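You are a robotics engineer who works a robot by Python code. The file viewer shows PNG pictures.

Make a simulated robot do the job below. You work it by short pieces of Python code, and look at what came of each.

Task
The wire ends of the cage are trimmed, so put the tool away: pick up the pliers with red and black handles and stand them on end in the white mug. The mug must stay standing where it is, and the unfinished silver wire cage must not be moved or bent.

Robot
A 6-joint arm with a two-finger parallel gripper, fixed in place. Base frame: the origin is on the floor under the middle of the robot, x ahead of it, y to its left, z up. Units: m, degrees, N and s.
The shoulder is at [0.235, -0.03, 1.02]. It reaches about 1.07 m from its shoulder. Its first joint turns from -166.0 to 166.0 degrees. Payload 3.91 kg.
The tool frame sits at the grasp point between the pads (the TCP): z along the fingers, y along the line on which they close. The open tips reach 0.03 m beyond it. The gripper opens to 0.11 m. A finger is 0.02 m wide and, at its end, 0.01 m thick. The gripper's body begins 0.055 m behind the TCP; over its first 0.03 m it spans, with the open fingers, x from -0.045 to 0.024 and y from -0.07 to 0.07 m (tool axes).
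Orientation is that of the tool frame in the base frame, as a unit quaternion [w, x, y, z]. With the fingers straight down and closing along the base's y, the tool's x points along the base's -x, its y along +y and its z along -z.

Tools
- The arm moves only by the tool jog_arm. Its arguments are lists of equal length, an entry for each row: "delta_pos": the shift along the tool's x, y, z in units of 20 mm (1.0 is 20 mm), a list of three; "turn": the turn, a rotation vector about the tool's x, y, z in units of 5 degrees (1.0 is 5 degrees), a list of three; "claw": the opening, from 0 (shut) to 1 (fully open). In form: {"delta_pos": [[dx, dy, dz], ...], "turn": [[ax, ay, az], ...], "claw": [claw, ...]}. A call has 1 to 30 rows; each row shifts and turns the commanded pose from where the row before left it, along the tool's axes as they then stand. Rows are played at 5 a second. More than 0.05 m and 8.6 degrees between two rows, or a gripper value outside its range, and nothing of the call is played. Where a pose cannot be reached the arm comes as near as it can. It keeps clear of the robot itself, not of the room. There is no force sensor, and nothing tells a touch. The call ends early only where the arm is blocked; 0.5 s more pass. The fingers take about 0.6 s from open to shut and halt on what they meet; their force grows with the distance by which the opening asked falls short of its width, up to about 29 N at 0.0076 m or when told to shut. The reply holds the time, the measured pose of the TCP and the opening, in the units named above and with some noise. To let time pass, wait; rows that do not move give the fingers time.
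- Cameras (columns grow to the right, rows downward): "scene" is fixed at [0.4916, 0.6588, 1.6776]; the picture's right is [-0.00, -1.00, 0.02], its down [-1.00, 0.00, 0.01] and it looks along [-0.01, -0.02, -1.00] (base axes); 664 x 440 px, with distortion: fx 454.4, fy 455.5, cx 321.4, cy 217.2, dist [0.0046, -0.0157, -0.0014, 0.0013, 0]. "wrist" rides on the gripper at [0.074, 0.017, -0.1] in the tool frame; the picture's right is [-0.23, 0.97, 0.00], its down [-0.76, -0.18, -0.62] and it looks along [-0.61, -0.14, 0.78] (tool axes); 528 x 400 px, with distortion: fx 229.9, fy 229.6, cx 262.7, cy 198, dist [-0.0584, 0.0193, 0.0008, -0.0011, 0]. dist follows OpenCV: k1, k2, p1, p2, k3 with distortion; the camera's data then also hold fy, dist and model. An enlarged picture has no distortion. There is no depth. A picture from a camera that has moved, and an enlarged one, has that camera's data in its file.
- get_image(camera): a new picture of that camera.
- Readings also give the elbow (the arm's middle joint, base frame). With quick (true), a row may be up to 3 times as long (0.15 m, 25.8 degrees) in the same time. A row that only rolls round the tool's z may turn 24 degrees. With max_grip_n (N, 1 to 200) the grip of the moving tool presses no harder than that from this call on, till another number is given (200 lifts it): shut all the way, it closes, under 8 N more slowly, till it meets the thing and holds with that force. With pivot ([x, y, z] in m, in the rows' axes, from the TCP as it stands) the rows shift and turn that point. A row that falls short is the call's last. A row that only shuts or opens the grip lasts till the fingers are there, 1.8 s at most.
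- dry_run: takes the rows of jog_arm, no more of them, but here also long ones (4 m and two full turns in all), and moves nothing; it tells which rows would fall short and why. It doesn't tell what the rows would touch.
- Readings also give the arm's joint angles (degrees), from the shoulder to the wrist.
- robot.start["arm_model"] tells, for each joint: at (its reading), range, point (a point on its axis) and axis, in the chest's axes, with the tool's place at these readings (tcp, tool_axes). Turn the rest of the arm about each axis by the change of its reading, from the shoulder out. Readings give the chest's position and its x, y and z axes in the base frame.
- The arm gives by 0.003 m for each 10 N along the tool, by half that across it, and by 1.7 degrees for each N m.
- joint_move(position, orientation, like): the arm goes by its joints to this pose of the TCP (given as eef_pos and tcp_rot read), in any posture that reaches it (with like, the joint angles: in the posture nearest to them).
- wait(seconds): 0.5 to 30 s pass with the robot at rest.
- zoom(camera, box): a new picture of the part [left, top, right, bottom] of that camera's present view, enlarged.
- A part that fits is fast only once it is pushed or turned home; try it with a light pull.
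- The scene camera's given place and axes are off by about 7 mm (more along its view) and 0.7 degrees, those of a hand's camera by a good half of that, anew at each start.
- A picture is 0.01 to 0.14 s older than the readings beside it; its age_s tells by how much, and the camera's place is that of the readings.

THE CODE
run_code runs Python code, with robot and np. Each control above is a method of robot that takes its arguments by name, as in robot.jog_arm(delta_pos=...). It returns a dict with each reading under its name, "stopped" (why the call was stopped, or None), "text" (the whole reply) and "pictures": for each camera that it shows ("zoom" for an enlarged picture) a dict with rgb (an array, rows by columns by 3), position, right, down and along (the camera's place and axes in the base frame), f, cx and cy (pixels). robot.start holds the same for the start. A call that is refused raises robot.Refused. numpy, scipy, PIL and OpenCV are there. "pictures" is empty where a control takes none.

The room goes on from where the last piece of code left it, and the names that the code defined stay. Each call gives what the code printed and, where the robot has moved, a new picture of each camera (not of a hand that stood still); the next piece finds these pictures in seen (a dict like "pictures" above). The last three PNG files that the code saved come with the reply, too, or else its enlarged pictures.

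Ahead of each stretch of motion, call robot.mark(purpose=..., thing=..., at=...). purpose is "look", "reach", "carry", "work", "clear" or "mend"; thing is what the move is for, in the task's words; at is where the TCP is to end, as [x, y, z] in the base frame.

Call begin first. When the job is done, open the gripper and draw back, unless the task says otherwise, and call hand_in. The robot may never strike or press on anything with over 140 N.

Request:
begin()

```text
The code runs in /workdir/runs/start0.
time: 0.0
eef_pos: [0.3747, 0.4092, 0.8595]
tcp_rot: [0.0, 0.0, 1.0, -0.001]
opening: 0.1101
joint angles: [-72.2, 21.2, 0.0, 126.3, 0.1, 32.4, 72.2]
elbow: [0.2919, 0.1565, 1.4043]
chest position: [0.2352, 0.0005, 1.0199]
chest axes: [[1.0, -0.0002, -0.0001], [0.0002, 1.0, -0.0001], [0.0001, 0.0001, 1.0]]
at 0 s; pictures: scene, wrist
```

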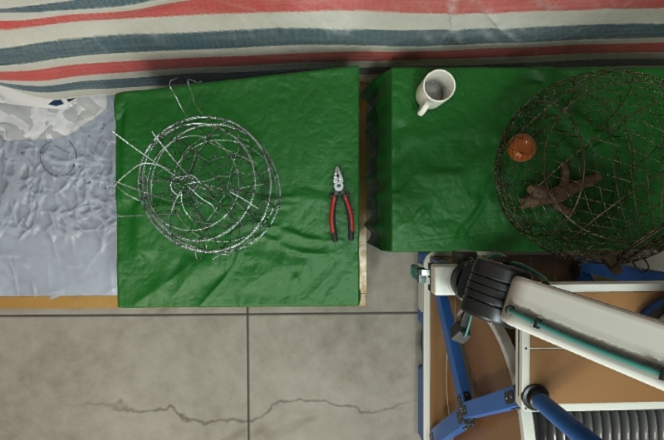

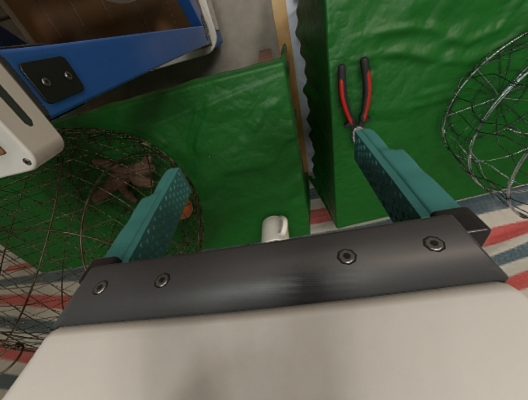

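```python
import numpy as np, json
from PIL import Image
s=robot.start
for k,v in s.items():
    if k!='pictures': print(k,v)
for k,v in s['pictures'].items():
    print(k,{a:b for a,b in v.items() if a!='rgb'})
z1=robot.zoom(camera='scene',box=[290,150,400,260])
z2=robot.zoom(camera='scene',box=[385,45,495,155])
z3=robot.zoom(camera='wrist',box=[240,30,440,250])
for z in (z1,z2,z3):
    print({a:b for a,b in z['pictures']['zoom'].items() if a!='rgb'}, z['pictures']['zoom']['rgb'].shape)
```

```text
stopped None
text time: 0.0
eef_pos: [0.3747, 0.4092, 0.8595]
tcp_rot: [0.0, 0.0, 1.0, -0.001]
opening: 0.1101
joint angles: [-72.2, 21.2, 0.0, 126.3, 0.1, 32.4, 72.2]
elbow: [0.2919, 0.1565, 1.4043]
chest position: [0.2352, 0.0005, 1.0199]
chest axes: [[1.0, -0.0002, -0.0001], [0.0002, 1.0, -0.0001], [0.0001, 0.0001, 1.0]]
time 0.0
eef_pos [0.3747, 0.4092, 0.8595]
tcp_rot [0.0, 0.0, 1.0, -0.001]
opening 0.1101
joint angles [-72.2, 21.2, 0.0, 126.3, 0.1, 32.4, 72.2]
elbow [0.2919, 0.1565, 1.4043]
chest position [0.2352, 0.0005, 1.0199]
chest axes [[1.0, -0.0002, -0.0001], [0.0002, 1.0, -0.0001], [0.0001, 0.0001, 1.0]]
arm_model {'at': [-72.24, 21.23, 0.0, 126.33, 0.07, 32.42, 72.19], 'range': [[-164.0, 164.0], [-84.0, 118.0], [0.0, 0.0], [2.0, 147.0], [-164.0, 164.0], [-115.0, 115.0], [-172.0, 172.0]], 'point': [[-0.0001, -0.0301, -0.1499], [-0.0001, -0.0301, 0.0001], [0.0142, 0.0144, 0.1203], [0.0592, 0.1549, 0.3859], [0.0923, 0.2585, 0.292], [0.1402, 0.4079, 0.0452], [0.1402, 0.4079, -0.0248]], 'axis': [[0.0001, 0.0001, -1.0], [-0.9523, 0.3051, -0.0001], [0.0, 0.0, 0.0], [-0.9523, 0.3051, -0.0001], [0.1637, 0.5108, -0.8439], [-0.952, 0.306, 0.0006], [-0.0004, 0.0005, -1.0]], 'slides': [False, False, False, False, False, False, False], 'tcp': [0.1401, 0.408, -0.1598], 'tool_axes':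 [[-1.0, 0.0001, 0.0004], [0.0001, 1.0, 0.0005], [-0.0004, 0.0005, -1.0]]}
scene {'position': array([0.4916, 0.6588, 1.6776]), 'right': array([-2.000e-04, -9.997e-01,  2.320e-02]), 'down': array([-9.999e-01,  5.000e-04,  1.120e-02]), 'along': array([-0.0112, -0.0232, -0.9997]), 'f': 454.4, 'cx': 321.4, 'cy': 217.2, 'fy': 455.5, 'dist': array([ 0.0046, -0.0157, -0.0014,  0.0013,  0.    ]), 'model': 'radial', 'age_s': 0.11}
wrist {'position': array([0.3035, 0.426 , 0.9615]), 'right': array([2.279e-01, 9.737e-01, 3.000e-04]), 'down': array([ 0.7635, -0.1789,  0.6205]), 'along': array([ 0.6043, -0.1412, -0.7842]), 'f': 229.9, 'cx': 262.7, 'cy': 198.0, 'fy': 229.6, 'dist': array([-0.0584,  0.0193,  0.0008, -0.0011,  0.    ]), 'model': 'radial', 'age_s': 0.039}
{'position': array([0.4916, 0.6588, 1.6776]), 'right': array([-2.000e-04, -9.997e-01,  2.320e-02]), 'down': array([-9.999e-01,  5.000e-04,  1.120e-02]), 'along': array([-0.0112, -0.0232, -0.9997]), 'f': 1824.6, 'cx': 237.4, 'cy': 268.8, 'age_s': 0.11} (441, 664, 3)
{'position': array([0.4916, 0.6588, 1.6776]), 'right': array([-2.000e-04, -9.997e-01,  2.320e-02]), 'down': array([-9.999e-01,  5.000e-04,  1.120e-02]), 'along': array([-0.0112, -0.0232, -0.9997]), 'f': 1827.4, 'cx': -143.8, 'cy': 689.0, 'age_s': 0.11} (441, 664, 3)
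{'position': array([0.3035, 0.426 , 0.9615]), 'right': array([2.279e-01, 9.737e-01, 3.000e-04]), 'down': array([ 0.7635, -0.1789,  0.6205]), 'along': array([ 0.6043, -0.1412, -0.7842]), 'f': 398.8, 'cx': 122.6, 'cy': 306.1, 'age_s': 0.039} (399, 528, 3)
at 0 s; pictures: 002_zoom.png, 003_zoom.png, 004_zoom.png
```

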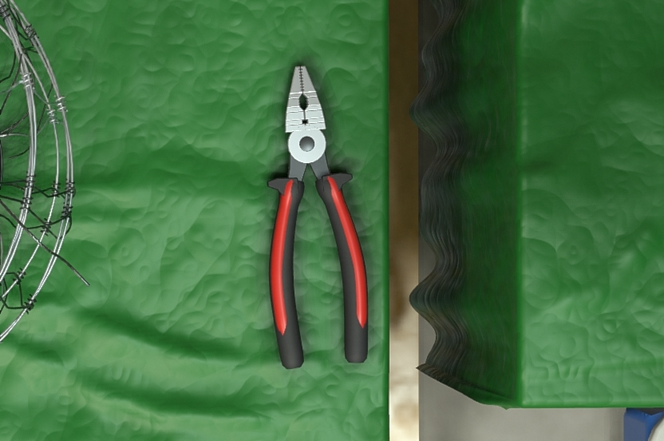

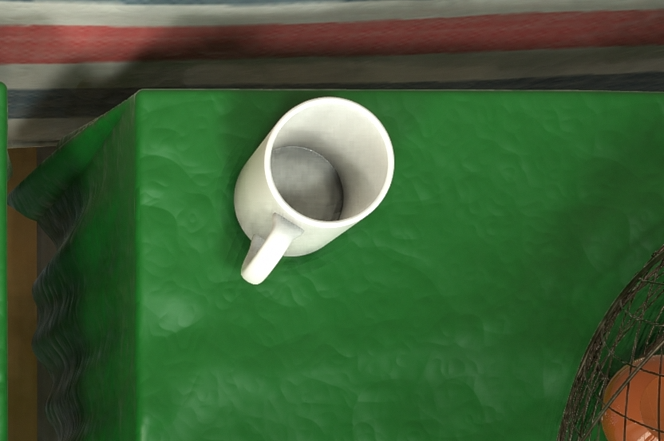

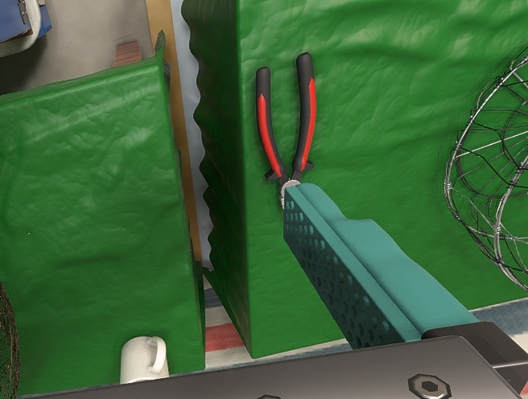

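```python
def save(p,name): Image.fromarray(p['rgb']).save(name)
zs_pl=robot.zoom(camera='scene',box=[310,160,380,250])['pictures']['zoom']
zw_pl=robot.zoom(camera='wrist',box=[320,45,400,145])['pictures']['zoom']
zw_mug=robot.zoom(camera='wrist',box=[235,195,315,255])['pictures']['zoom']
zs_mug=robot.zoom(camera='scene',box=[400,60,490,120])['pictures']['zoom']
for z in (zs_pl,zw_pl,zw_mug,zs_mug): print({a:b for a,b in z.items() if a!='rgb'}, z['rgb'].shape)
save(zs_pl,'a.png');save(zw_pl,'b.png');save(zw_mug,'c.png')
```

```text
{'position': array([0.4916, 0.6588, 1.6776]), 'right': array([-2.000e-04, -9.997e-01,  2.320e-02]), 'down': array([-9.999e-01,  5.000e-04,  1.120e-02]), 'along': array([-0.0112, -0.0232, -0.9997]), 'f': 2228.4, 'cx': 216.3, 'cy': 279.7, 'age_s': 0.11} (441, 664, 3)
{'position': array([0.3035, 0.426 , 0.9615]), 'right': array([2.279e-01, 9.737e-01, 3.000e-04]), 'down': array([ 0.7635, -0.1789,  0.6205]), 'along': array([ 0.6043, -0.1412, -0.7842]), 'f': 865.8, 'cx': -114.2, 'cy': 600.5, 'age_s': 0.039} (399, 528, 3)
{'position': array([0.3035, 0.426 , 0.9615]), 'right': array([2.279e-01, 9.737e-01, 3.000e-04]), 'down': array([ 0.7635, -0.1789,  0.6205]), 'along': array([ 0.6043, -0.1412, -0.7842]), 'f': 1507.8, 'cx': 182.3, 'cy': 21.1, 'age_s': 0.039} (399, 528, 3)
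{'position': array([0.4916, 0.6588, 1.6776]), 'right': array([-2.000e-04, -9.997e-01,  2.320e-02]), 'down': array([-9.999e-01,  5.000e-04,  1.120e-02]), 'along': array([-0.0112, -0.0232, -0.9997]), 'f': 3347.2, 'cx': -576.2, 'cy': 1152.4, 'age_s': 0.11} (441, 664, 3)
at 0 s; pictures: a.png, b.png, c.png
```

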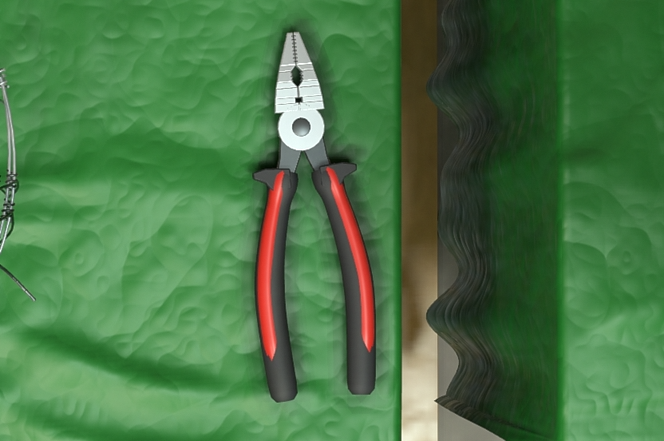

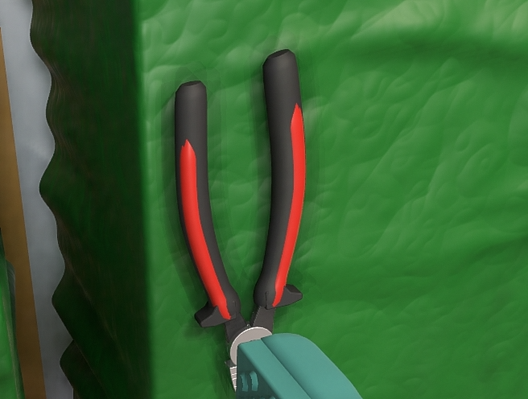

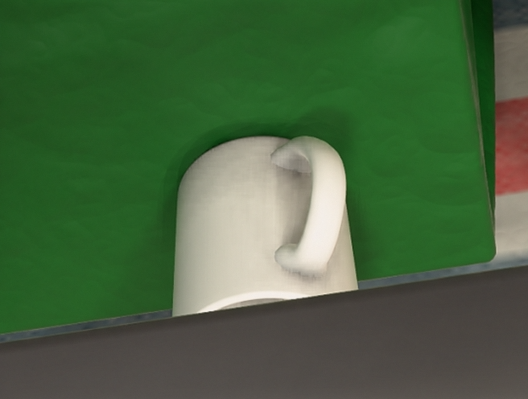

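```python
import cv2
def ray(p,u,v):
    if 'dist' in p:
        K=np.array([[p['f'],0,p['cx']],[0,p.get('fy',p['f']),p['cy']],[0,0,1]])
        x,y=cv2.undistortPointsIter(np.array([[[u,v]]],float),K,np.array(p['dist']),None,None,(3,50,1e-9))[0,0] if hasattr(cv2,'undistortPointsIter') else cv2.undistortPoints(np.array([[[u,v]]],float),K,np.array(p['dist']))[0,0]
    else:
        x=(u-p['cx'])/p['f']; y=(v-p['cy'])/p['f']
    d=x*p['right']+y*p['down']+p['along']
    return np.array(p['position']),d/np.linalg.norm(d)
def tri(*obs):
    A=np.zeros((3,3));b=np.zeros(3);R=[]
    for p,u,v in obs:
        o,d=ray(p,u,v);M=np.eye(3)-np.outer(d,d);A+=M;b+=M@o;R.append((o,M))
    X=np.linalg.solve(A,b)
    return X,[round(float(np.linalg.norm(M@(X-o))),4) for o,M in R]
def onz(p,u,v,z):
    o,d=ray(p,u,v);return o+d*(z-o[2])/d[2]
def proj(p,X):
    X=np.array(X)-p['position'];x=X@p['right']/(X@p['along']);y=X@p['down']/(X@p['along'])
    if 'dist' in p:
        k1,k2,p1,p2,k3=p['dist'];r=x*x+y*y;s=1+k1*r+k2*r*r+k3*r**3
        x,y=x*s+2*p1*x*y+p2*(r+2*x*x),y*s+p1*(r+2*y*y)+2*p2*x*y
    return np.array([x*p['f']+p['cx'],y*p.get('fy',p['f'])+p['cy']])
np.set_printoptions(precision=4,suppress=True)
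for n,a,b in [('L end',(284,398),(280,53)),('R end',(361,392),(190,85)),('L red end',(271,361),(298,103)),('R red end',(369,352),(188,140)),('L red start',(280,172),(276,305)),('R red st',(330,169),(227,318)),('L guard',(254,176),(301,296)),('R guard',(356,167),(196,318))]:
    print(n,*tri((zs_pl,*a),(zw_pl,*b)))
S=s['pictures']['scene'];W=s['pictures']['wrist']
Z2=z2['pictures']['zoom'];Z1=z1['pictures']['zoom'];Z3=z3['pictures']['zoom']
print('mug table far corner',*tri((Z2,138,91),(zw_mug,494,259)))
print('mug table near corner',*tri((Z1,520,406),(Z3,162,57)))
print('pliers table far corner',*tri((S,358.5,67.5),(Z3,253,357)))
save(zs_mug,'a.png')
```

```text
L end [0.4062 0.598  0.4615] [0.0083, 0.0083]
R end [0.4101 0.5557 0.4578] [0.0077, 0.0077]
L red end [0.4278 0.6052 0.4694] [0.0074, 0.0074]
R red end [0.4329 0.5521 0.4656] [0.0074, 0.0074]
L red start [0.5318 0.6007 0.4634] [0.0069, 0.0069]
R red st [0.5338 0.5735 0.4618] [0.0069, 0.0069]
L guard [0.5297 0.6147 0.4634] [0.0067, 0.0067]
R guard [0.5352 0.5587 0.4498] [0.0073, 0.0073]
mug table far corner [0.877  0.4456 0.4537] [0.0043, 0.0043]
mug table near corner [0.377  0.4474 0.4528] [0.0113, 0.0113]
pliers table far corner [0.8801 0.5349 0.4411] [0.0059, 0.0059]
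at 0 s; pictures: a.png
```

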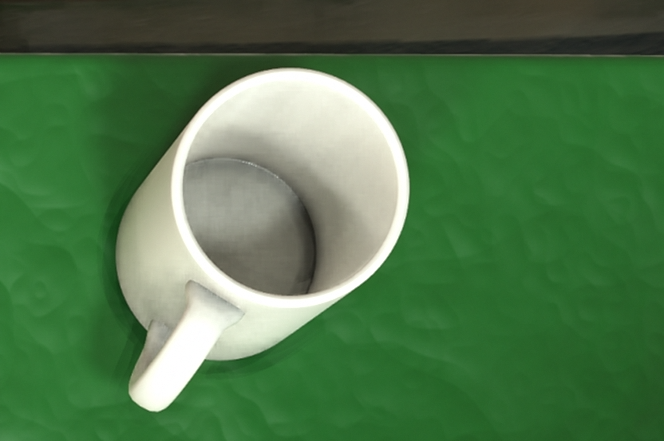

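```python
za=robot.zoom(camera='scene',box=[390,230,664,440])['pictures']['zoom']
zb=robot.zoom(camera='scene',box=[340,0,664,280])['pictures']['zoom']
zc=robot.zoom(camera='wrist',box=[0,0,330,330])['pictures']['zoom']
save(za,'a.png');save(zb,'b.png');save(zc,'c.png')
```

```text
at 0 s; pictures: a.png, b.png, c.png
```

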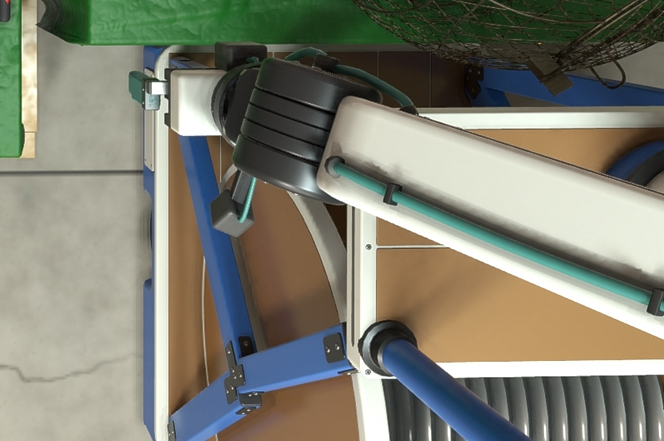

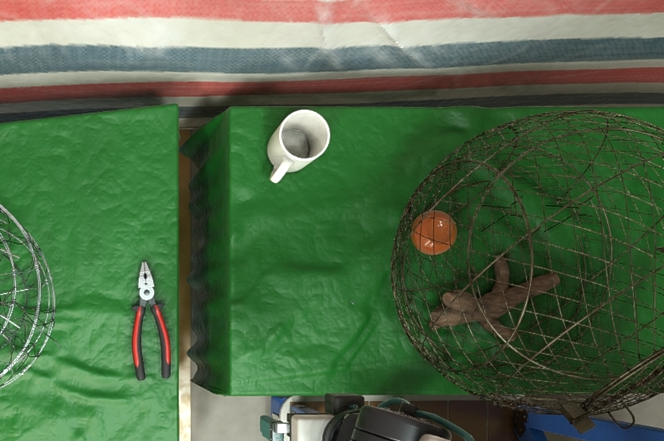

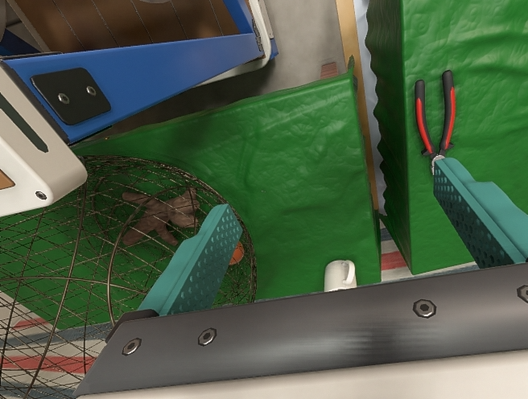

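```python
from scipy.spatial.transform import Rotation as Rot, Slerp
from scipy.optimize import least_squares
from PIL import ImageDraw
def q2R(q): return Rot.from_quat([q[1],q[2],q[3],q[0]]).as_matrix()
def R2q(R):
    q=Rot.from_matrix(R).as_quat(); return [q[3],q[0],q[1],q[2]]
am=s['arm_model']; CH=np.array(s['chest position']); CA=np.array(s['chest axes']).T
J=[0,1,3,4,5,6]
def fk(q,pts=False):
    R=np.eye(3);t=np.zeros(3);P=[]
    for k,j in enumerate(J):
        a=np.array(am['axis'][j]);a=a/np.linalg.norm(a);p=np.array(am['point'][j])
        P.append(CH+CA@(R@p+t))
        Rj=Rot.from_rotvec(a*np.radians(q[k]-am['at'][j])).as_matrix()
        t=R@(p-Rj@p)+t;R=R@Rj
    pos=CH+CA@(R@np.array(am['tcp'])+t);Rt=CA@R@np.array(am['tool_axes']).T
    return (pos,Rt,P) if pts else (pos,Rt)
q0=np.array([am['at'][j] for j in J])
print(fk(q0))
def ik(p,R,qi):
    def f(q):
        a,b=fk(q);return np.r_[a-p,0.3*Rot.from_matrix(b@R.T).as_rotvec()]
    r=least_squares(f,qi,x_scale=50,xtol=1e-12);return r.x,np.linalg.norm(r.fun)
p0=np.array(s['eef_pos']);R0=q2R(s['tcp_rot'])
zf=robot.zoom(camera='wrist',box=[140,100,400,230])['pictures']['zoom']
im=Image.fromarray(zf['rgb']).resize((1056,798),Image.LANCZOS);d=ImageDraw.Draw(im)
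for x in(-.01,.01):
  for y in(-.065,-.055,.055,.065):
    for z in (0.03,):
      u,v=proj(zf,p0+R0@np.array([x,y,z]))*2+0.5;d.ellipse([u-2,v-2,u+2,v+2],fill='yellow');print(x,y,u,v)
im.save('a.png')
print('cam in tool',R0.T@(W['position']-p0))
```

```text
(array([0.3754, 0.4085, 0.86  ]), array([[-1.    ,  0.0003, -0.0005],
       [ 0.0003,  1.    ,  0.0004],
       [ 0.0005,  0.0004, -1.    ]]))
-0.01 -0.065 157.21816310068436 506.37805628155496
-0.01 -0.055 208.71238095065178 496.06581395857285
-0.01 0.055 839.5892062063871 369.72629527812944
-0.01 0.065 903.5287725313156 356.9217449907526
0.01 -0.065 102.972398728967 412.767539298031
0.01 -0.055 158.0972142331663 400.75931545836926
0.01 0.055 839.6207579518523 252.29827862551048
0.01 0.065 909.3361499298968 237.11168753608825
cam in tool [ 0.0712  0.0166 -0.102 ]
at 0 s; pictures: a.png
```

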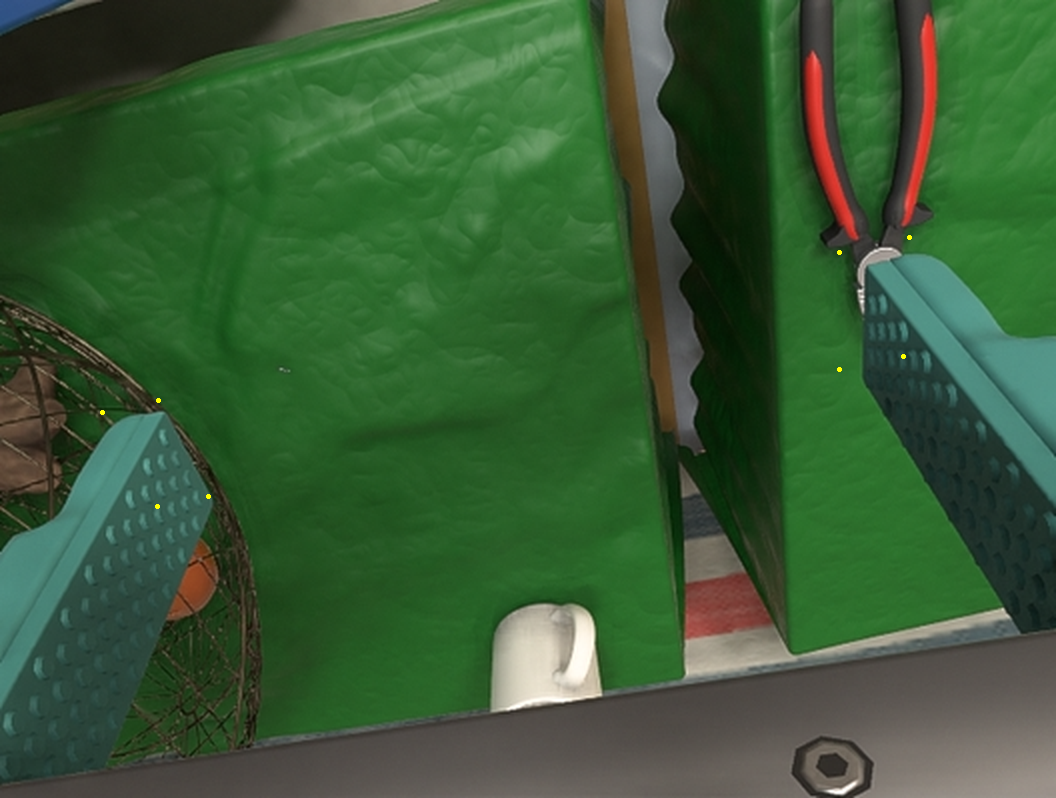

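```python
camp=R0.T@(W['position']-p0); camR=R0.T@np.c_[W['right'],W['down'],W['along']]
def wcam(p,R):
    c=dict(W);c['position']=p+R@camp;M=R@camR;c['right'],c['down'],c['along']=M[:,0],M[:,1],M[:,2];return c
def Rz(d): return Rot.from_euler('z',d,degrees=True).as_matrix()
def Ry(d): return Rot.from_euler('y',d,degrees=True).as_matrix()
Rdown=np.diag([-1.,1,-1])
def Rg(alpha,yaw): return Rz(yaw)@Ry(-alpha)@Rdown
print(Rg(35,4.6))
mug=np.array([0.80,0.34,0.55])
q=q0
for p,al in [((0.37,0.53,0.72),20),((0.37,0.55,0.68),25),((0.37,0.571,0.583),35),((0.44,0.577,0.485),35)]:
    R=Rg(al,4.6);p=np.array(p);q,e=ik(p,R,q);c=wcam(p,R)
    print(p,al,q.round(1),round(e,5),'mug',proj(c,mug).round(),'tip',proj(c,[0.61,0.59,0.46]).round(),'end',proj(c,[0.408,0.577,0.46]).round(),'elbow',fk(q,True)[2][2],'wrist',fk(q,True)[2][4])
qg=q
# placing postures: tool tilted 45 deg, heading psi, camera on top
def Rp(tilt,psi): return Rz(psi)@Ry(-tilt)@np.eye(3)@np.diag([1.,-1,-1])
for psi in(-120,-90,-60,-30,0):
    R=Rp(45,psi);p=np.array([0.80,0.34,0.62])-0.015*R[:,2]
    Ra=Rg(35,4.6);sl=Slerp([0,1],Rot.from_matrix([Ra,R]));q=qg;Q=[]
    for t in np.linspace(0,1,21):
        q,e=ik((1-t)*np.array([0.44,0.577,0.62])+t*(p+[0,0,0.13]),sl(t).as_matrix(),q);Q.append(np.r_[q,e])
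    Q=np.array(Q);q,e=ik(p,R,q)
    print(psi,'ang',np.degrees(Rot.from_matrix(R@Ra.T).magnitude()).round(),q.round(),round(e,4),'range',Q.min(0).round(),Q.max(0).round(3),'wrist',fk(q,True)[2][4])
```

```text
[[-0.8165 -0.0802  0.5717]
 [-0.0657  0.9968  0.046 ]
 [-0.5736  0.     -0.8192]]
[0.37 0.53 0.72] 20 [-83.3  46.5 108.8 -45.3  28.2 119.7] 0.0 mug [207. 237.] tip [298. 144.] end [286.  36.] elbow [0.2748 0.3084 1.286 ] wrist [0.3001 0.5243 0.9126]
[0.37 0.55 0.68] 25 [-85.2  53.  104.  -55.1  30.5 130.6] 0.0 mug [197. 237.] tip [288. 146.] end [271.  35.] elbow [0.2663 0.3375 1.2454] wrist [0.2836 0.543  0.8658]
[0.37  0.571 0.583] 35 [-88.3  67.7  93.5 -70.3  37.3 148.1] 0.0 mug [187. 247.] tip [279. 164.] end [255.  70.] elbow [0.2476 0.3838 1.1447] wrist [0.2528 0.5615 0.7509]
[0.44  0.577 0.485] 35 [-81.7  80.6  81.3 -76.8  35.  148.3] 0.0 mug [172. 293.] tip [284. 211.] end [247. 112.] elbow [0.2978 0.3968 1.049 ] wrist [0.3228 0.5675 0.6529]
-120 ang 95.0 [-38.  92.  29. -16. 101. -19.] 0.0 range [-82.  56.  46. -72.  26. -19.   0.] [-38.138  75.191  97.946  -7.78  101.666 141.877   0.   ] wrist [0.8778 0.4748 0.7755]
-90 ang 111.0 [-43.  82.  52. -32.  82. -32.] 0.0 range [-82.  56.  62. -72.  28. -35.   0.] [-42.929  67.436  97.713 -20.247  85.558 141.877   0.   ] wrist [0.8    0.4956 0.7755]
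-60 ang 132.0 [-46.  73.  72. -50.  62. -38.] 0.0 range [-82.  56.  80. -72.  30. -43.   0.] [-46.012  63.977  97.948 -35.213  65.754 141.877   0.   ] wrist [0.7222 0.4748 0.7755]
-30 ang 154.0 [-46.  67.  90. -80.  44. -34.] 0.0 range [-82.  52.  94. -72.  32. -44.   0.] [-46.141  63.977  99.48  -56.088  46.09  141.877   0.   ] wrist [0.6652 0.4178 0.7755]
0 ang 176.0 [ -42.   63.  102. -124.   35.  -17.] 0.0 range [ -82.   47.   94. -113.   31.  -31.    0.] [-42.095  63.977 109.78  -71.547  36.103 141.877   0.   ] wrist [0.6444 0.34   0.7755]
at 0 s; pictures: none, as the robot has not moved
```

```python
cmd={'p':p0.copy(),'R':R0.copy()}
def rows_from(poses,claws,start=None):
    p,R=(cmd['p'],cmd['R']) if start is None else start
    D=[];T=[]
    for pn,Rn in poses:
        D.append((R.T@(pn-p)/0.02).tolist());T.append((np.degrees(Rot.from_matrix(R.T@Rn).as_rotvec())/5).tolist());p,R=pn,Rn
    if np.isscalar(claws): claws=[claws]*len(poses)
    return dict(delta_pos=D,turn=T,claw=[float(c) for c in claws])
def ease(n):
    t=np.arange(1,n+1)/n; return 0.5*t+0.5*(3*t*t-2*t**3)
def line(p1,R1,n,start=None):
    p,R=(cmd['p'],cmd['R']) if start is None else start
    sl=Slerp([0,1],Rot.from_matrix([R,R1]))
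    return [(p+(np.array(p1)-p)*t,sl(min(t,1)).as_matrix()) for t in ease(n)]
def play(poses,claws,**kw):
    r=robot.jog_arm(**rows_from(poses,claws),**kw)
    cmd['p'],cmd['R']=poses[-1][0].copy(),poses[-1][1].copy()
    pm=np.array(r['eef_pos']);Rm=q2R(r['tcp_rot'])
    print('stopped',r['stopped'],'pos',pm,'err',pm-cmd['p'],'rot err',np.degrees(Rot.from_matrix(Rm@cmd['R'].T).as_rotvec()).round(2),'open',r['opening'],'q',r['joint angles'])
    return r
P1=line([0.365,0.53,0.72],Rg(26,4.6),7)
print(robot.dry_run(**rows_from(P1,1.0))['text'])
robot.mark(purpose='reach',thing='pliers with red and black handles',at=[0.44,0.577,0.485])
r1=play(P1,1.0)
print(r1['text'],r1['pictures'].keys())
```

```text
would fall short: row 4, 5, 6, 7 (row 4: the arm would meet the robot's body; short by 0.025 m and 4.0 degrees; another posture of the arm reaches the last pose)
stopped None pos [0.371  0.4636 0.7984] err [ 0.006  -0.0664  0.0784] rot err [-0.7  14.28 -2.48] open 0.1101 q [-79.2, 32.3, 0.0, 120.2, -25.6, 27.1, 99.9]
time: 1.2
eef_pos: [0.371, 0.4636, 0.7984]
tcp_rot: [0.102, -0.018, 0.995, 0.003]
opening: 0.1101
joint angles: [-79.2, 32.3, 0.0, 120.2, -25.6, 27.1, 99.9]
elbow: [0.2864, 0.2311, 1.3596]
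out of reach, approached as far as the arm can: row 4 (row 4: the arm would meet the robot's body; short by 0.025 m and 4.0 degrees)
joints allow a turn about the tool's z of: [70.0, -270.0]
chest position: [0.2352, 0.0005, 1.0199]
chest axes: [[1.0, -0.0001, -0.0001], [0.0001, 1.0, -0.0001], [0.0001, 0.0001, 1.0]] dict_keys([])
at 1 s; pictures: scene, wrist
```

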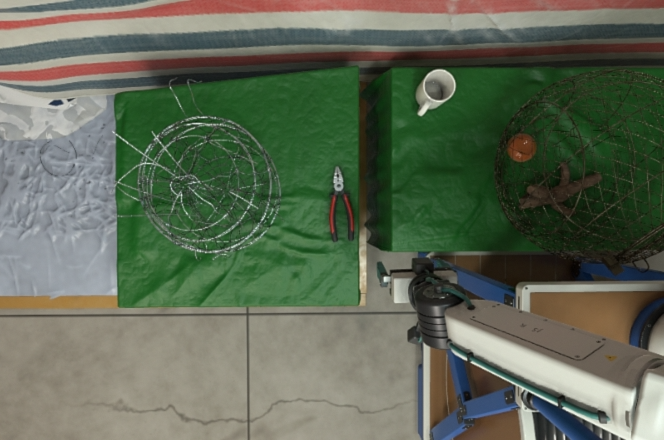

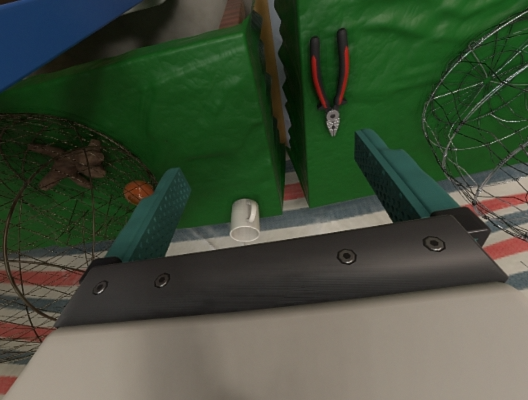

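```python
cmd['p']=np.array(r1['eef_pos']);cmd['R']=q2R(r1['tcp_rot'])
W1=seen['wrist'];print({a:b for a,b in W1.items() if a!='rgb'})
w1_pl=robot.zoom(camera='wrist',box=[280,20,380,145])['pictures']['zoom']
w1_mug=robot.zoom(camera='wrist',box=[205,190,295,255])['pictures']['zoom']
save(w1_pl,'a.png');save(w1_mug,'b.png')
def dry(poses,cl=1.0,start=None):
    r=robot.dry_run(**rows_from(poses,cl,start));return r['text']
for al in (20,25,30,35):
    R=Rg(al,4.6);g=np.array([0.445,0.577,0.485]);pre=g-0.09*R[:,2]
    P=line(pre,R,10);P+=line(g,R,4,start=P[-1])
    print(al,dry(P))
```

```text
{'position': array([0.2784, 0.4765, 0.8821]), 'right': array([0.184 , 0.9817, 0.049 ]), 'down': array([ 0.6252, -0.1554,  0.7648]), 'along': array([ 0.7584, -0.1101, -0.6424]), 'f': 229.9, 'cx': 262.7, 'cy': 198.0, 'fy': 229.6, 'dist': array([-0.0584,  0.0193,  0.0008, -0.0011,  0.    ]), 'model': 'radial', 'age_s': 0.054}
20 would fall short: row 2 (row 2: the arm would meet the robot's body; short by 0.011 m and 0.0 degrees; another posture of the arm reaches the last pose)
25 would fall short: row 1, 2, 3, 4, 5, 6, 7, 8, 9, 10 (row 1: the arm would meet the robot's body; short by 0.012 m and 1.0 degrees; another posture of the arm reaches the last pose)
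30 would fall short: row 1, 2, 3, 4, 5, 6, 7, 8, 9, 10 (row 1: the arm would meet the robot's body; short by 0.014 m and 1.0 degrees; another posture of the arm reaches the last pose)
35 would fall short: row 1, 2, 3, 4, 5, 6, 7, 8, 9, 10 (row 1: the arm would meet the robot's body; short by 0.015 m and 1.0 degrees; another posture of the arm reaches the last pose)
at 1 s; pictures: scene, wrist, a.png, b.png
```

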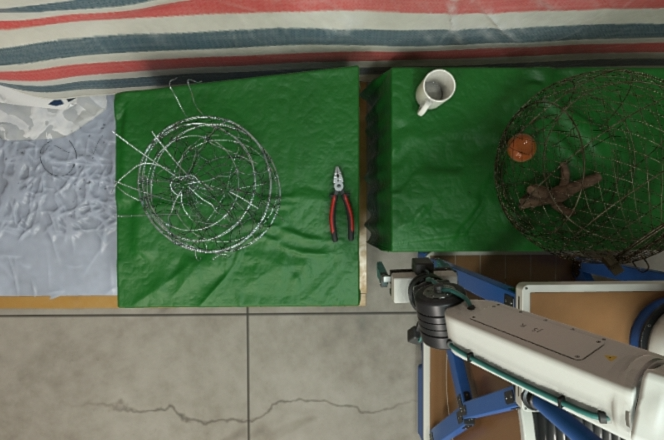

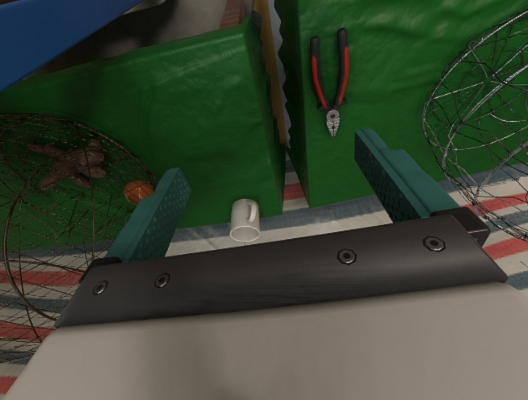

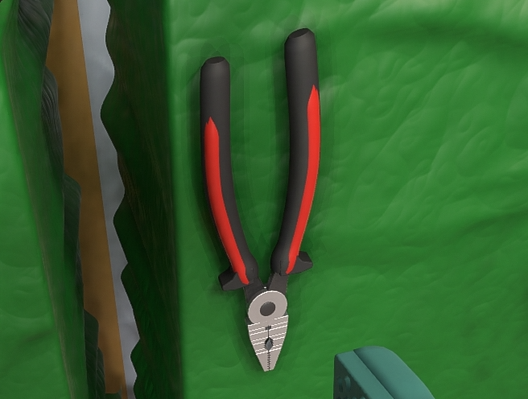

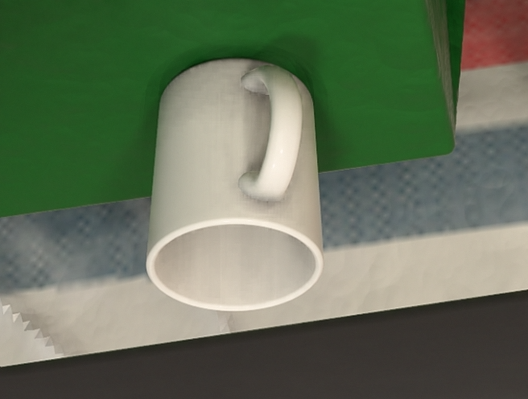

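```python
import re
def short(t): return t[:230]
via=(np.array([0.45,0.56,0.75]),Rg(10,4.6))
print('via',dry([via]))
for al in (20,22,25,30,35,40):
    R=Rg(al,4.6)
    for g in ([0.445,0.577,0.485],[0.445,0.577,0.56],[0.40,0.577,0.56],[0.50,0.577,0.56],[0.445,0.65,0.56],[0.445,0.577,0.75]):
        g=np.array(g)
        q,e=ik(g,R,qg)
        print(al,g,q.round(),short(dry([via,(g,R)])))
```

```text
via every row is in reach
20 [0.445 0.577 0.485] [-77.  78.  81. -55.  23. 124.] every row is in reach
20 [0.445 0.577 0.56 ] [-77.  69.  89. -52.  25. 120.] every row is in reach
20 [0.4   0.577 0.56 ] [-81.  68.  90. -52.  25. 124.] every row is in reach
20 [0.5   0.577 0.56 ] [-72.  70.  86. -50.  24. 114.] every row is in reach
20 [0.445 0.65  0.56 ] [-78.  74.  74. -38.  32. 106.] every row is in reach
20 [0.445 0.577 0.75 ] [-77.  48.  99. -37.  33. 104.] every row is in reach
22 [0.445 0.577 0.485] [-77.  78.  82. -59.  25. 129.] every row is in reach
22 [0.445 0.577 0.56 ] [-77.  69.  89. -56.  26. 125.] every row is in reach
22 [0.4   0.577 0.56 ] [-82.  69.  91. -56.  26. 129.] every row is in reach
22 [0.5   0.577 0.56 ] [-73.  70.  86. -55.  25. 119.] every row is in reach
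22 [0.445 0.65  0.56 ] [-79.  75.  74. -42.  33. 110.] every row is in reach
22 [0.445 0.577 0.75 ] [-77.  48.  99. -41.  33. 108.] every row is in reach
25 [0.445 0.577 0.485] [-78.  79.  82. -65.  27. 134.] every row is in reach
25 [0.445 0.577 0.56 ] [-78.  70.  89. -62.  27. 131.] every row is in reach
25 [0.4   0.577 0.56 ] [-83.  69.  91. -61.  28. 134.] every row is in reach
25 [0.5   0.577 0.56 ] [-73.  70.  87. -61.  27. 125.] every row is in reach
25 [0.445 0.65  0.56 ] [-80.  75.  74. -47.  34. 116.] every row is in reach
25 [0.445 0.577 0.75 ] [-78.  48. 100. -47.  34. 113.] every row is in reach
30 [0.445 0.577 0.485] [-80.  80.  82. -72.  31. 142.] every row is in reach
30 [0.445 0.577 0.56 ] [-80.  70.  89. -69.  31. 139.] every row is in reach
30 [0.4   0.577 0.56 ] [-84.  70.  90. -67.  32. 142.] every row is in reach
30 [0.5   0.577 0.56 ] [-75.  71.  87. -70.  30. 135.] every row is in reach
30 [0.445 0.65  0.56 ] [-81.  76.  74. -55.  36. 124.] every row is in reach
30 [0.445 0.577 0.75 ] [-80.  49. 100. -55.  36. 122.] every row is in reach
35 [0.445 0.577 0.485] [-81.  81.  81. -77.  35. 148.] every row is in reach
35 [0.445 0.577 0.56 ] [-81.  71.  89. -75.  35. 145.] every row is in reach
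35 [0.4   0.577 0.56 ] [-85.  71.  90. -72.  36. 147.] every row is in reach
35 [0.5   0.577 0.56 ] [-76.  72.  87. -77.  34. 142.] every row is in reach
35 [0.445 0.65  0.56 ] [-82.  76.  74. -62.  39. 130.] every row is in reach
35 [0.445 0.577 0.75 ] [-81.  49. 101. -62.  39. 129.] every row is in reach
40 [0.445 0.577 0.485] [-83.  82.  80. -81.  40. 152.] every row is in reach
40 [0.445 0.577 0.56 ] [-83.  72.  89. -79.  40. 150.] every row is in reach
40 [0.4   0.577 0.56 ] [-87.  72.  89. -76.  41. 152.] every row is in reach
40 [0.5   0.577 0.56 ] [-77.  73.  87. -82.  38. 148.] every row is in reach
40 [0.445 0.65  0.56 ] [-83.  77.  74. -67.  43. 136.] every row is in reach
40 [0.445 0.577 0.75 ] [-83.  50. 101. -68.  43. 136.] every row is in reach
at 1 s; pictures: scene, wrist
```

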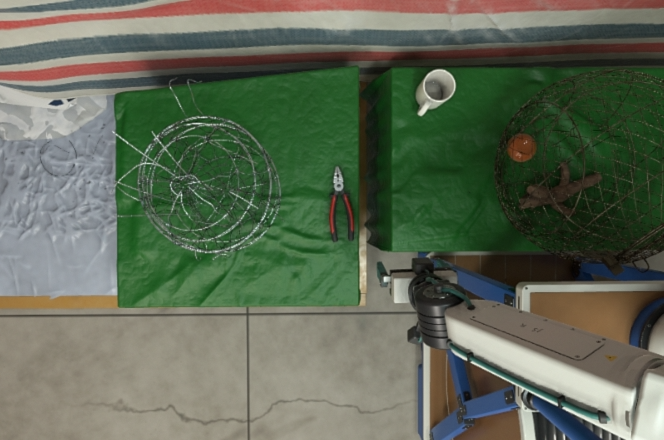

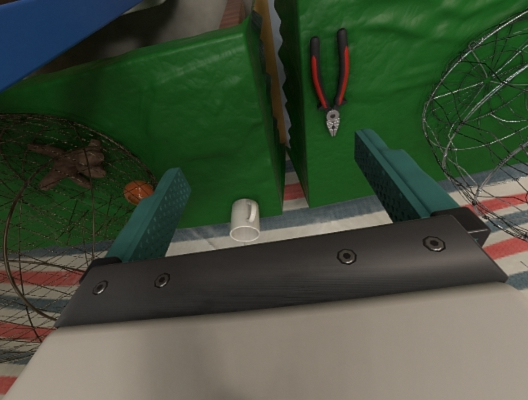

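```python
# features: name -> list of (picture, kind, u, v); kind 's' scene or tool pose for wrist
T0=(p0,R0);T1=(np.array(r1['eef_pos']),q2R(r1['tcp_rot']))
F={
'Lred_end':[(zs_pl,None,271,361),(zw_pl,T0,298,103),(w1_pl,T1,314.5,86)],
'Rred_end':[(zs_pl,None,369,352),(zw_pl,T0,188,140),(w1_pl,T1,210.5,117)],
'Lred_st':[(zs_pl,None,280,172),(zw_pl,T0,276,305),(w1_pl,T1,289.5,273)],
'Rred_st':[(zs_pl,None,330,169),(zw_pl,T0,227,318),(w1_pl,T1,246,283)],
'pivot':[(zs_pl,None,301.5,127),(w1_pl,T1,268,308)],
'tip':[(zs_pl,None,292.5,32),(w1_pl,T1,269,370)],
'mugrim':[(zs_mug,None,290,188),(w1_mug,T1,235,264)],
'corner':[(Z2,None,138,91),(zw_mug,T0,494,259),(w1_mug,T1,452,152)],
}
fing=[((0.01,-0.055,0.03),165,411),((-0.01,-0.055,0.03),211,508),((0.01,0.055,0.03),864,264),((-0.01,0.055,0.03),863,379)]
def corr(p,T,x):
    c=dict(p);M=np.c_[p['right'],p['down'],p['along']]
    if T is None:
        c['position']=p['position']+x[0:3];M=Rot.from_rotvec(x[3:6]).as_matrix()@M
    else:
        R=T[1];c['position']=p['position']+R@x[6:9];M=Rot.from_rotvec(R@x[9:12]).as_matrix()@M
    c['right'],c['down'],c['along']=M.T;return c
def bundle(F,extra=None,verbose=True):
    names=list(F);X0=[tri(*[(p,u,v) for p,T,u,v in F[n]])[0] for n in names]
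    def f(x):
        r=list(x[0:3]/np.array([.004,.004,.008]))+list(x[3:6]/np.radians(.45))+list(x[6:9]/.003)+list(x[9:12]/np.radians(.28))
        for i,n in enumerate(names):
            for p,T,u,v in F[n]:
                r+=list((proj(corr(p,T,x),x[12+3*i:15+3*i])-[u,v])/p['f']/(0.0008 if T is None else 0.002))
        for X,u,v in fing:
            r+=list((proj(corr(zf,T0,x),p0+R0@np.array(X))-(np.array([u,v])-.5)/2)/zf['f']/0.005)
        return np.array(r)
    o=least_squares(f,np.r_[np.zeros(12),np.ravel(X0)],x_scale=0.01)
    C=np.sqrt(np.diag(np.linalg.inv(o.jac.T@o.jac)))
    pts={n:o.x[12+3*i:15+3*i] for i,n in enumerate(names)}
    if verbose:
        print('cost',o.cost,'n',len(o.fun),'max',np.abs(o.fun).max());print('scene',o.x[:3],np.degrees(o.x[3:6]),'wrist',o.x[6:9],np.degrees(o.x[9:12]))
        for i,n in enumerate(names): print(n,pts[n],'+-',C[12+3*i:15+3*i])
    return o.x[:12],pts,o
cal,pts,o=bundle(F)
def bez(c,t):
    c=[np.array(a,float) for a in c]
    while len(c)>1: c=[(1-t)*a+t*b for a,b in zip(c[:-1],c[1:])]
    return c[0]
R=Rg(35,4.6);g=np.array([0.445,0.577,0.485]);pre=g-0.09*R[:,2]
for ctrl in ([0.40,0.57,0.78],[0.43,0.57,0.77],[0.46,0.57,0.76]):
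  for pw in (1,1.5,2):
    sl=Slerp([0,1],Rot.from_matrix([cmd['R'],R]))
    P=[(bez([cmd['p'],ctrl,pre],t),sl(min(t,1)**pw).as_matrix()) for t in ease(11)]
    print(ctrl,pw,short(dry(P)))
```

```text
cost 4.417990723660414 n 62 max 1.3536239867595303
scene [-0.0021  0.0005 -0.0027] [ 0.092   0.5753 -0.045 ] wrist [ 0.0004 -0.002   0.0041] [ 0.0539 -0.0903  0.0314]
Lred_end [0.4202 0.6035 0.4743] +- [0.0024 0.0019 0.0043]
Rred_end [0.4245 0.551  0.473 ] +- [0.0024 0.0016 0.0045]
Lred_st [0.522  0.5987 0.4716] +- [0.0029 0.0018 0.0037]
Rred_st [0.5235 0.572  0.4711] +- [0.0029 0.0017 0.0037]
pivot [0.5463 0.5874 0.4682] +- [0.0031 0.0017 0.0037]
tip [0.5981 0.5917 0.465 ] +- [0.0033 0.0017 0.0036]
mugrim [0.7864 0.347  0.5612] +- [0.0041 0.0023 0.0035]
corner [0.8579 0.4468 0.4663] +- [0.0048 0.0022 0.0045]
[0.4, 0.57, 0.78] 1 would fall short: row 1, 2, 3, 4, 5, 6, 7, 8, 9, 10, 11 (row 1: the arm would meet the robot's body; short by 0.01 m and 1.0 degrees; another posture of the arm reaches the last pose)
[0.4, 0.57, 0.78] 1.5 would fall short: row 2, 3, 4, 5, 6, 7, 8, 9, 10, 11 (row 2: the arm would meet the robot's body; short by 0.011 m and 1.0 degrees; another posture of the arm reaches the last pose)
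[0.4, 0.57, 0.78] 2 would fall short: row 4, 5, 6, 7, 8, 9, 10, 11 (row 4: the arm would meet the robot's body; short by 0.022 m and 1.0 degrees; another posture of the arm reaches the last pose)
[0.43, 0.57, 0.77] 1 would fall short: row 2, 3, 4, 5, 6, 7, 8, 9, 10, 11 (row 2: the arm would meet the robot's body; short by 0.014 m and 1.0 degrees; another posture of the arm reaches the last pose)
[0.43, 0.57, 0.77] 1.5 every row is in reach
[0.43, 0.57, 0.77] 2 every row is in reach
[0.46, 0.57, 0.76] 1 every row is in reach
[0.46, 0.57, 0.76] 1.5 every row is in reach
[0.46, 0.57, 0.76] 2 every row is in reach
at 1 s; pictures: scene, wrist
```

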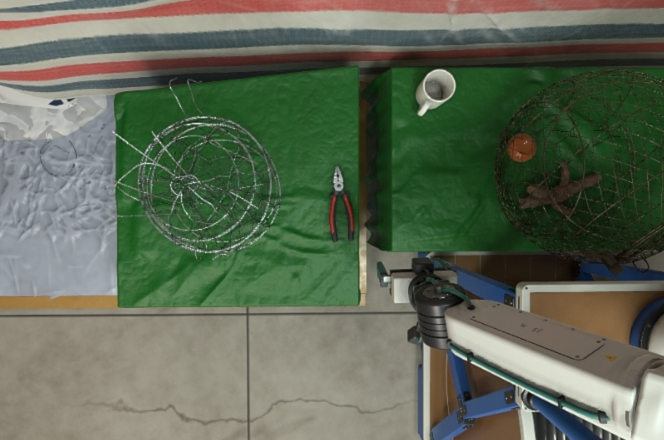

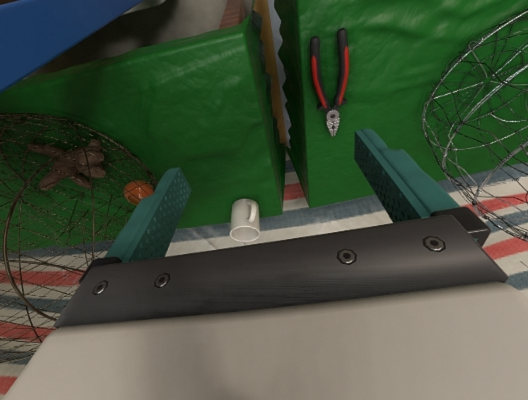

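```python
R=Rg(35,4.7);g=np.array([0.4475,0.5793,0.490]);pre=g-0.065*R[:,2]
sl=Slerp([0,1],Rot.from_matrix([cmd['R'],R]))
P=[(bez([cmd['p'],[0.45,0.57,0.76],pre],t),sl(min(t,1)**1.5).as_matrix()) for t in ease(11)]
def go(P,cl,**kw):
    t=dry(P,cl)
    if 'every row is in reach' not in t: print('NOT PLAYED',t);return None
    return play(P,cl,**kw)
robot.mark(purpose='reach',thing='pliers with red and black handles',at=g.tolist())
r2=go(P,list(np.linspace(1,0.86,11)))
T2=(np.array(r2['eef_pos']),q2R(r2['tcp_rot']))
W2=robot.get_image(camera='wrist')['pictures']['wrist']
w2_pl=robot.zoom(camera='wrist',box=[180,90,380,240])['pictures']['zoom']
save(w2_pl,'a.png')
```

```text
stopped None pos [0.4096 0.5776 0.5416] err [-0.0007  0.0014 -0.0016] rot err [ 0.33 -0.04 -0.03] open 0.0951 q [-84.6, 73.2, 0.0, 88.2, -74.1, 35.9, 148.2]
at 4 s; pictures: scene, wrist, a.png
```

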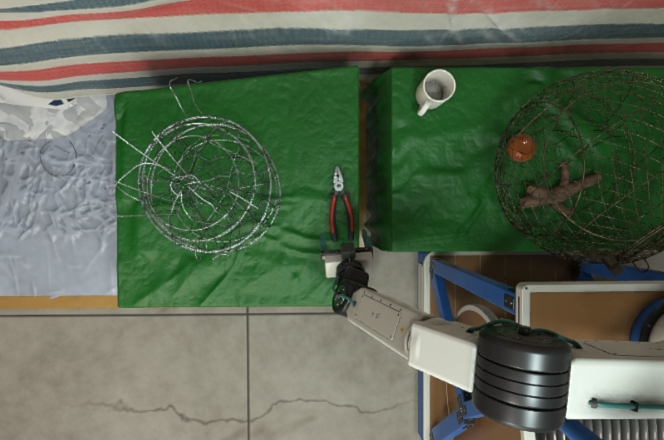

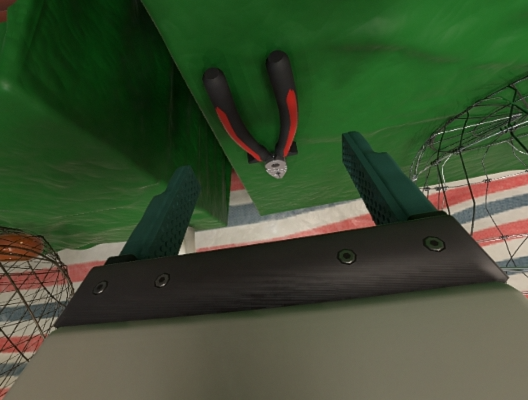

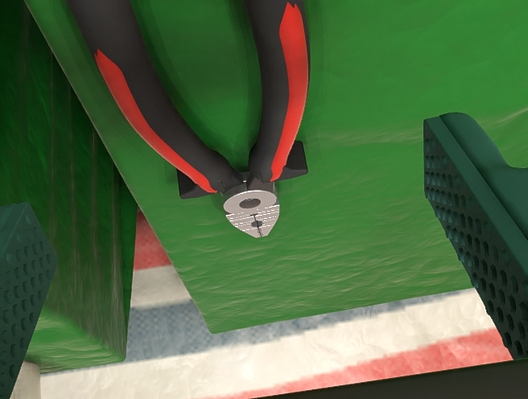

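```python
w2_b=robot.zoom(camera='wrist',box=[185,40,325,145])['pictures']['zoom']
s2=robot.zoom(camera='scene',box=[305,205,395,275])['pictures']['zoom']
w2_c=robot.zoom(camera='wrist',box=[235,135,315,195])['pictures']['zoom']
def big(p,name,k=2):
    Image.fromarray(p['rgb']).resize((p['rgb'].shape[1]*k,p['rgb'].shape[0]*k),Image.LANCZOS).save(name)
big(w2_b,'a.png');big(w2_c,'b.png');big(s2,'c.png')
print(w2_b['position'],T2[0]+T2[1]@camp)
```

```text
[0.2906 0.5857 0.5823] [0.2918 0.5844 0.5843]
at 4 s; pictures: a.png, b.png, c.png
```

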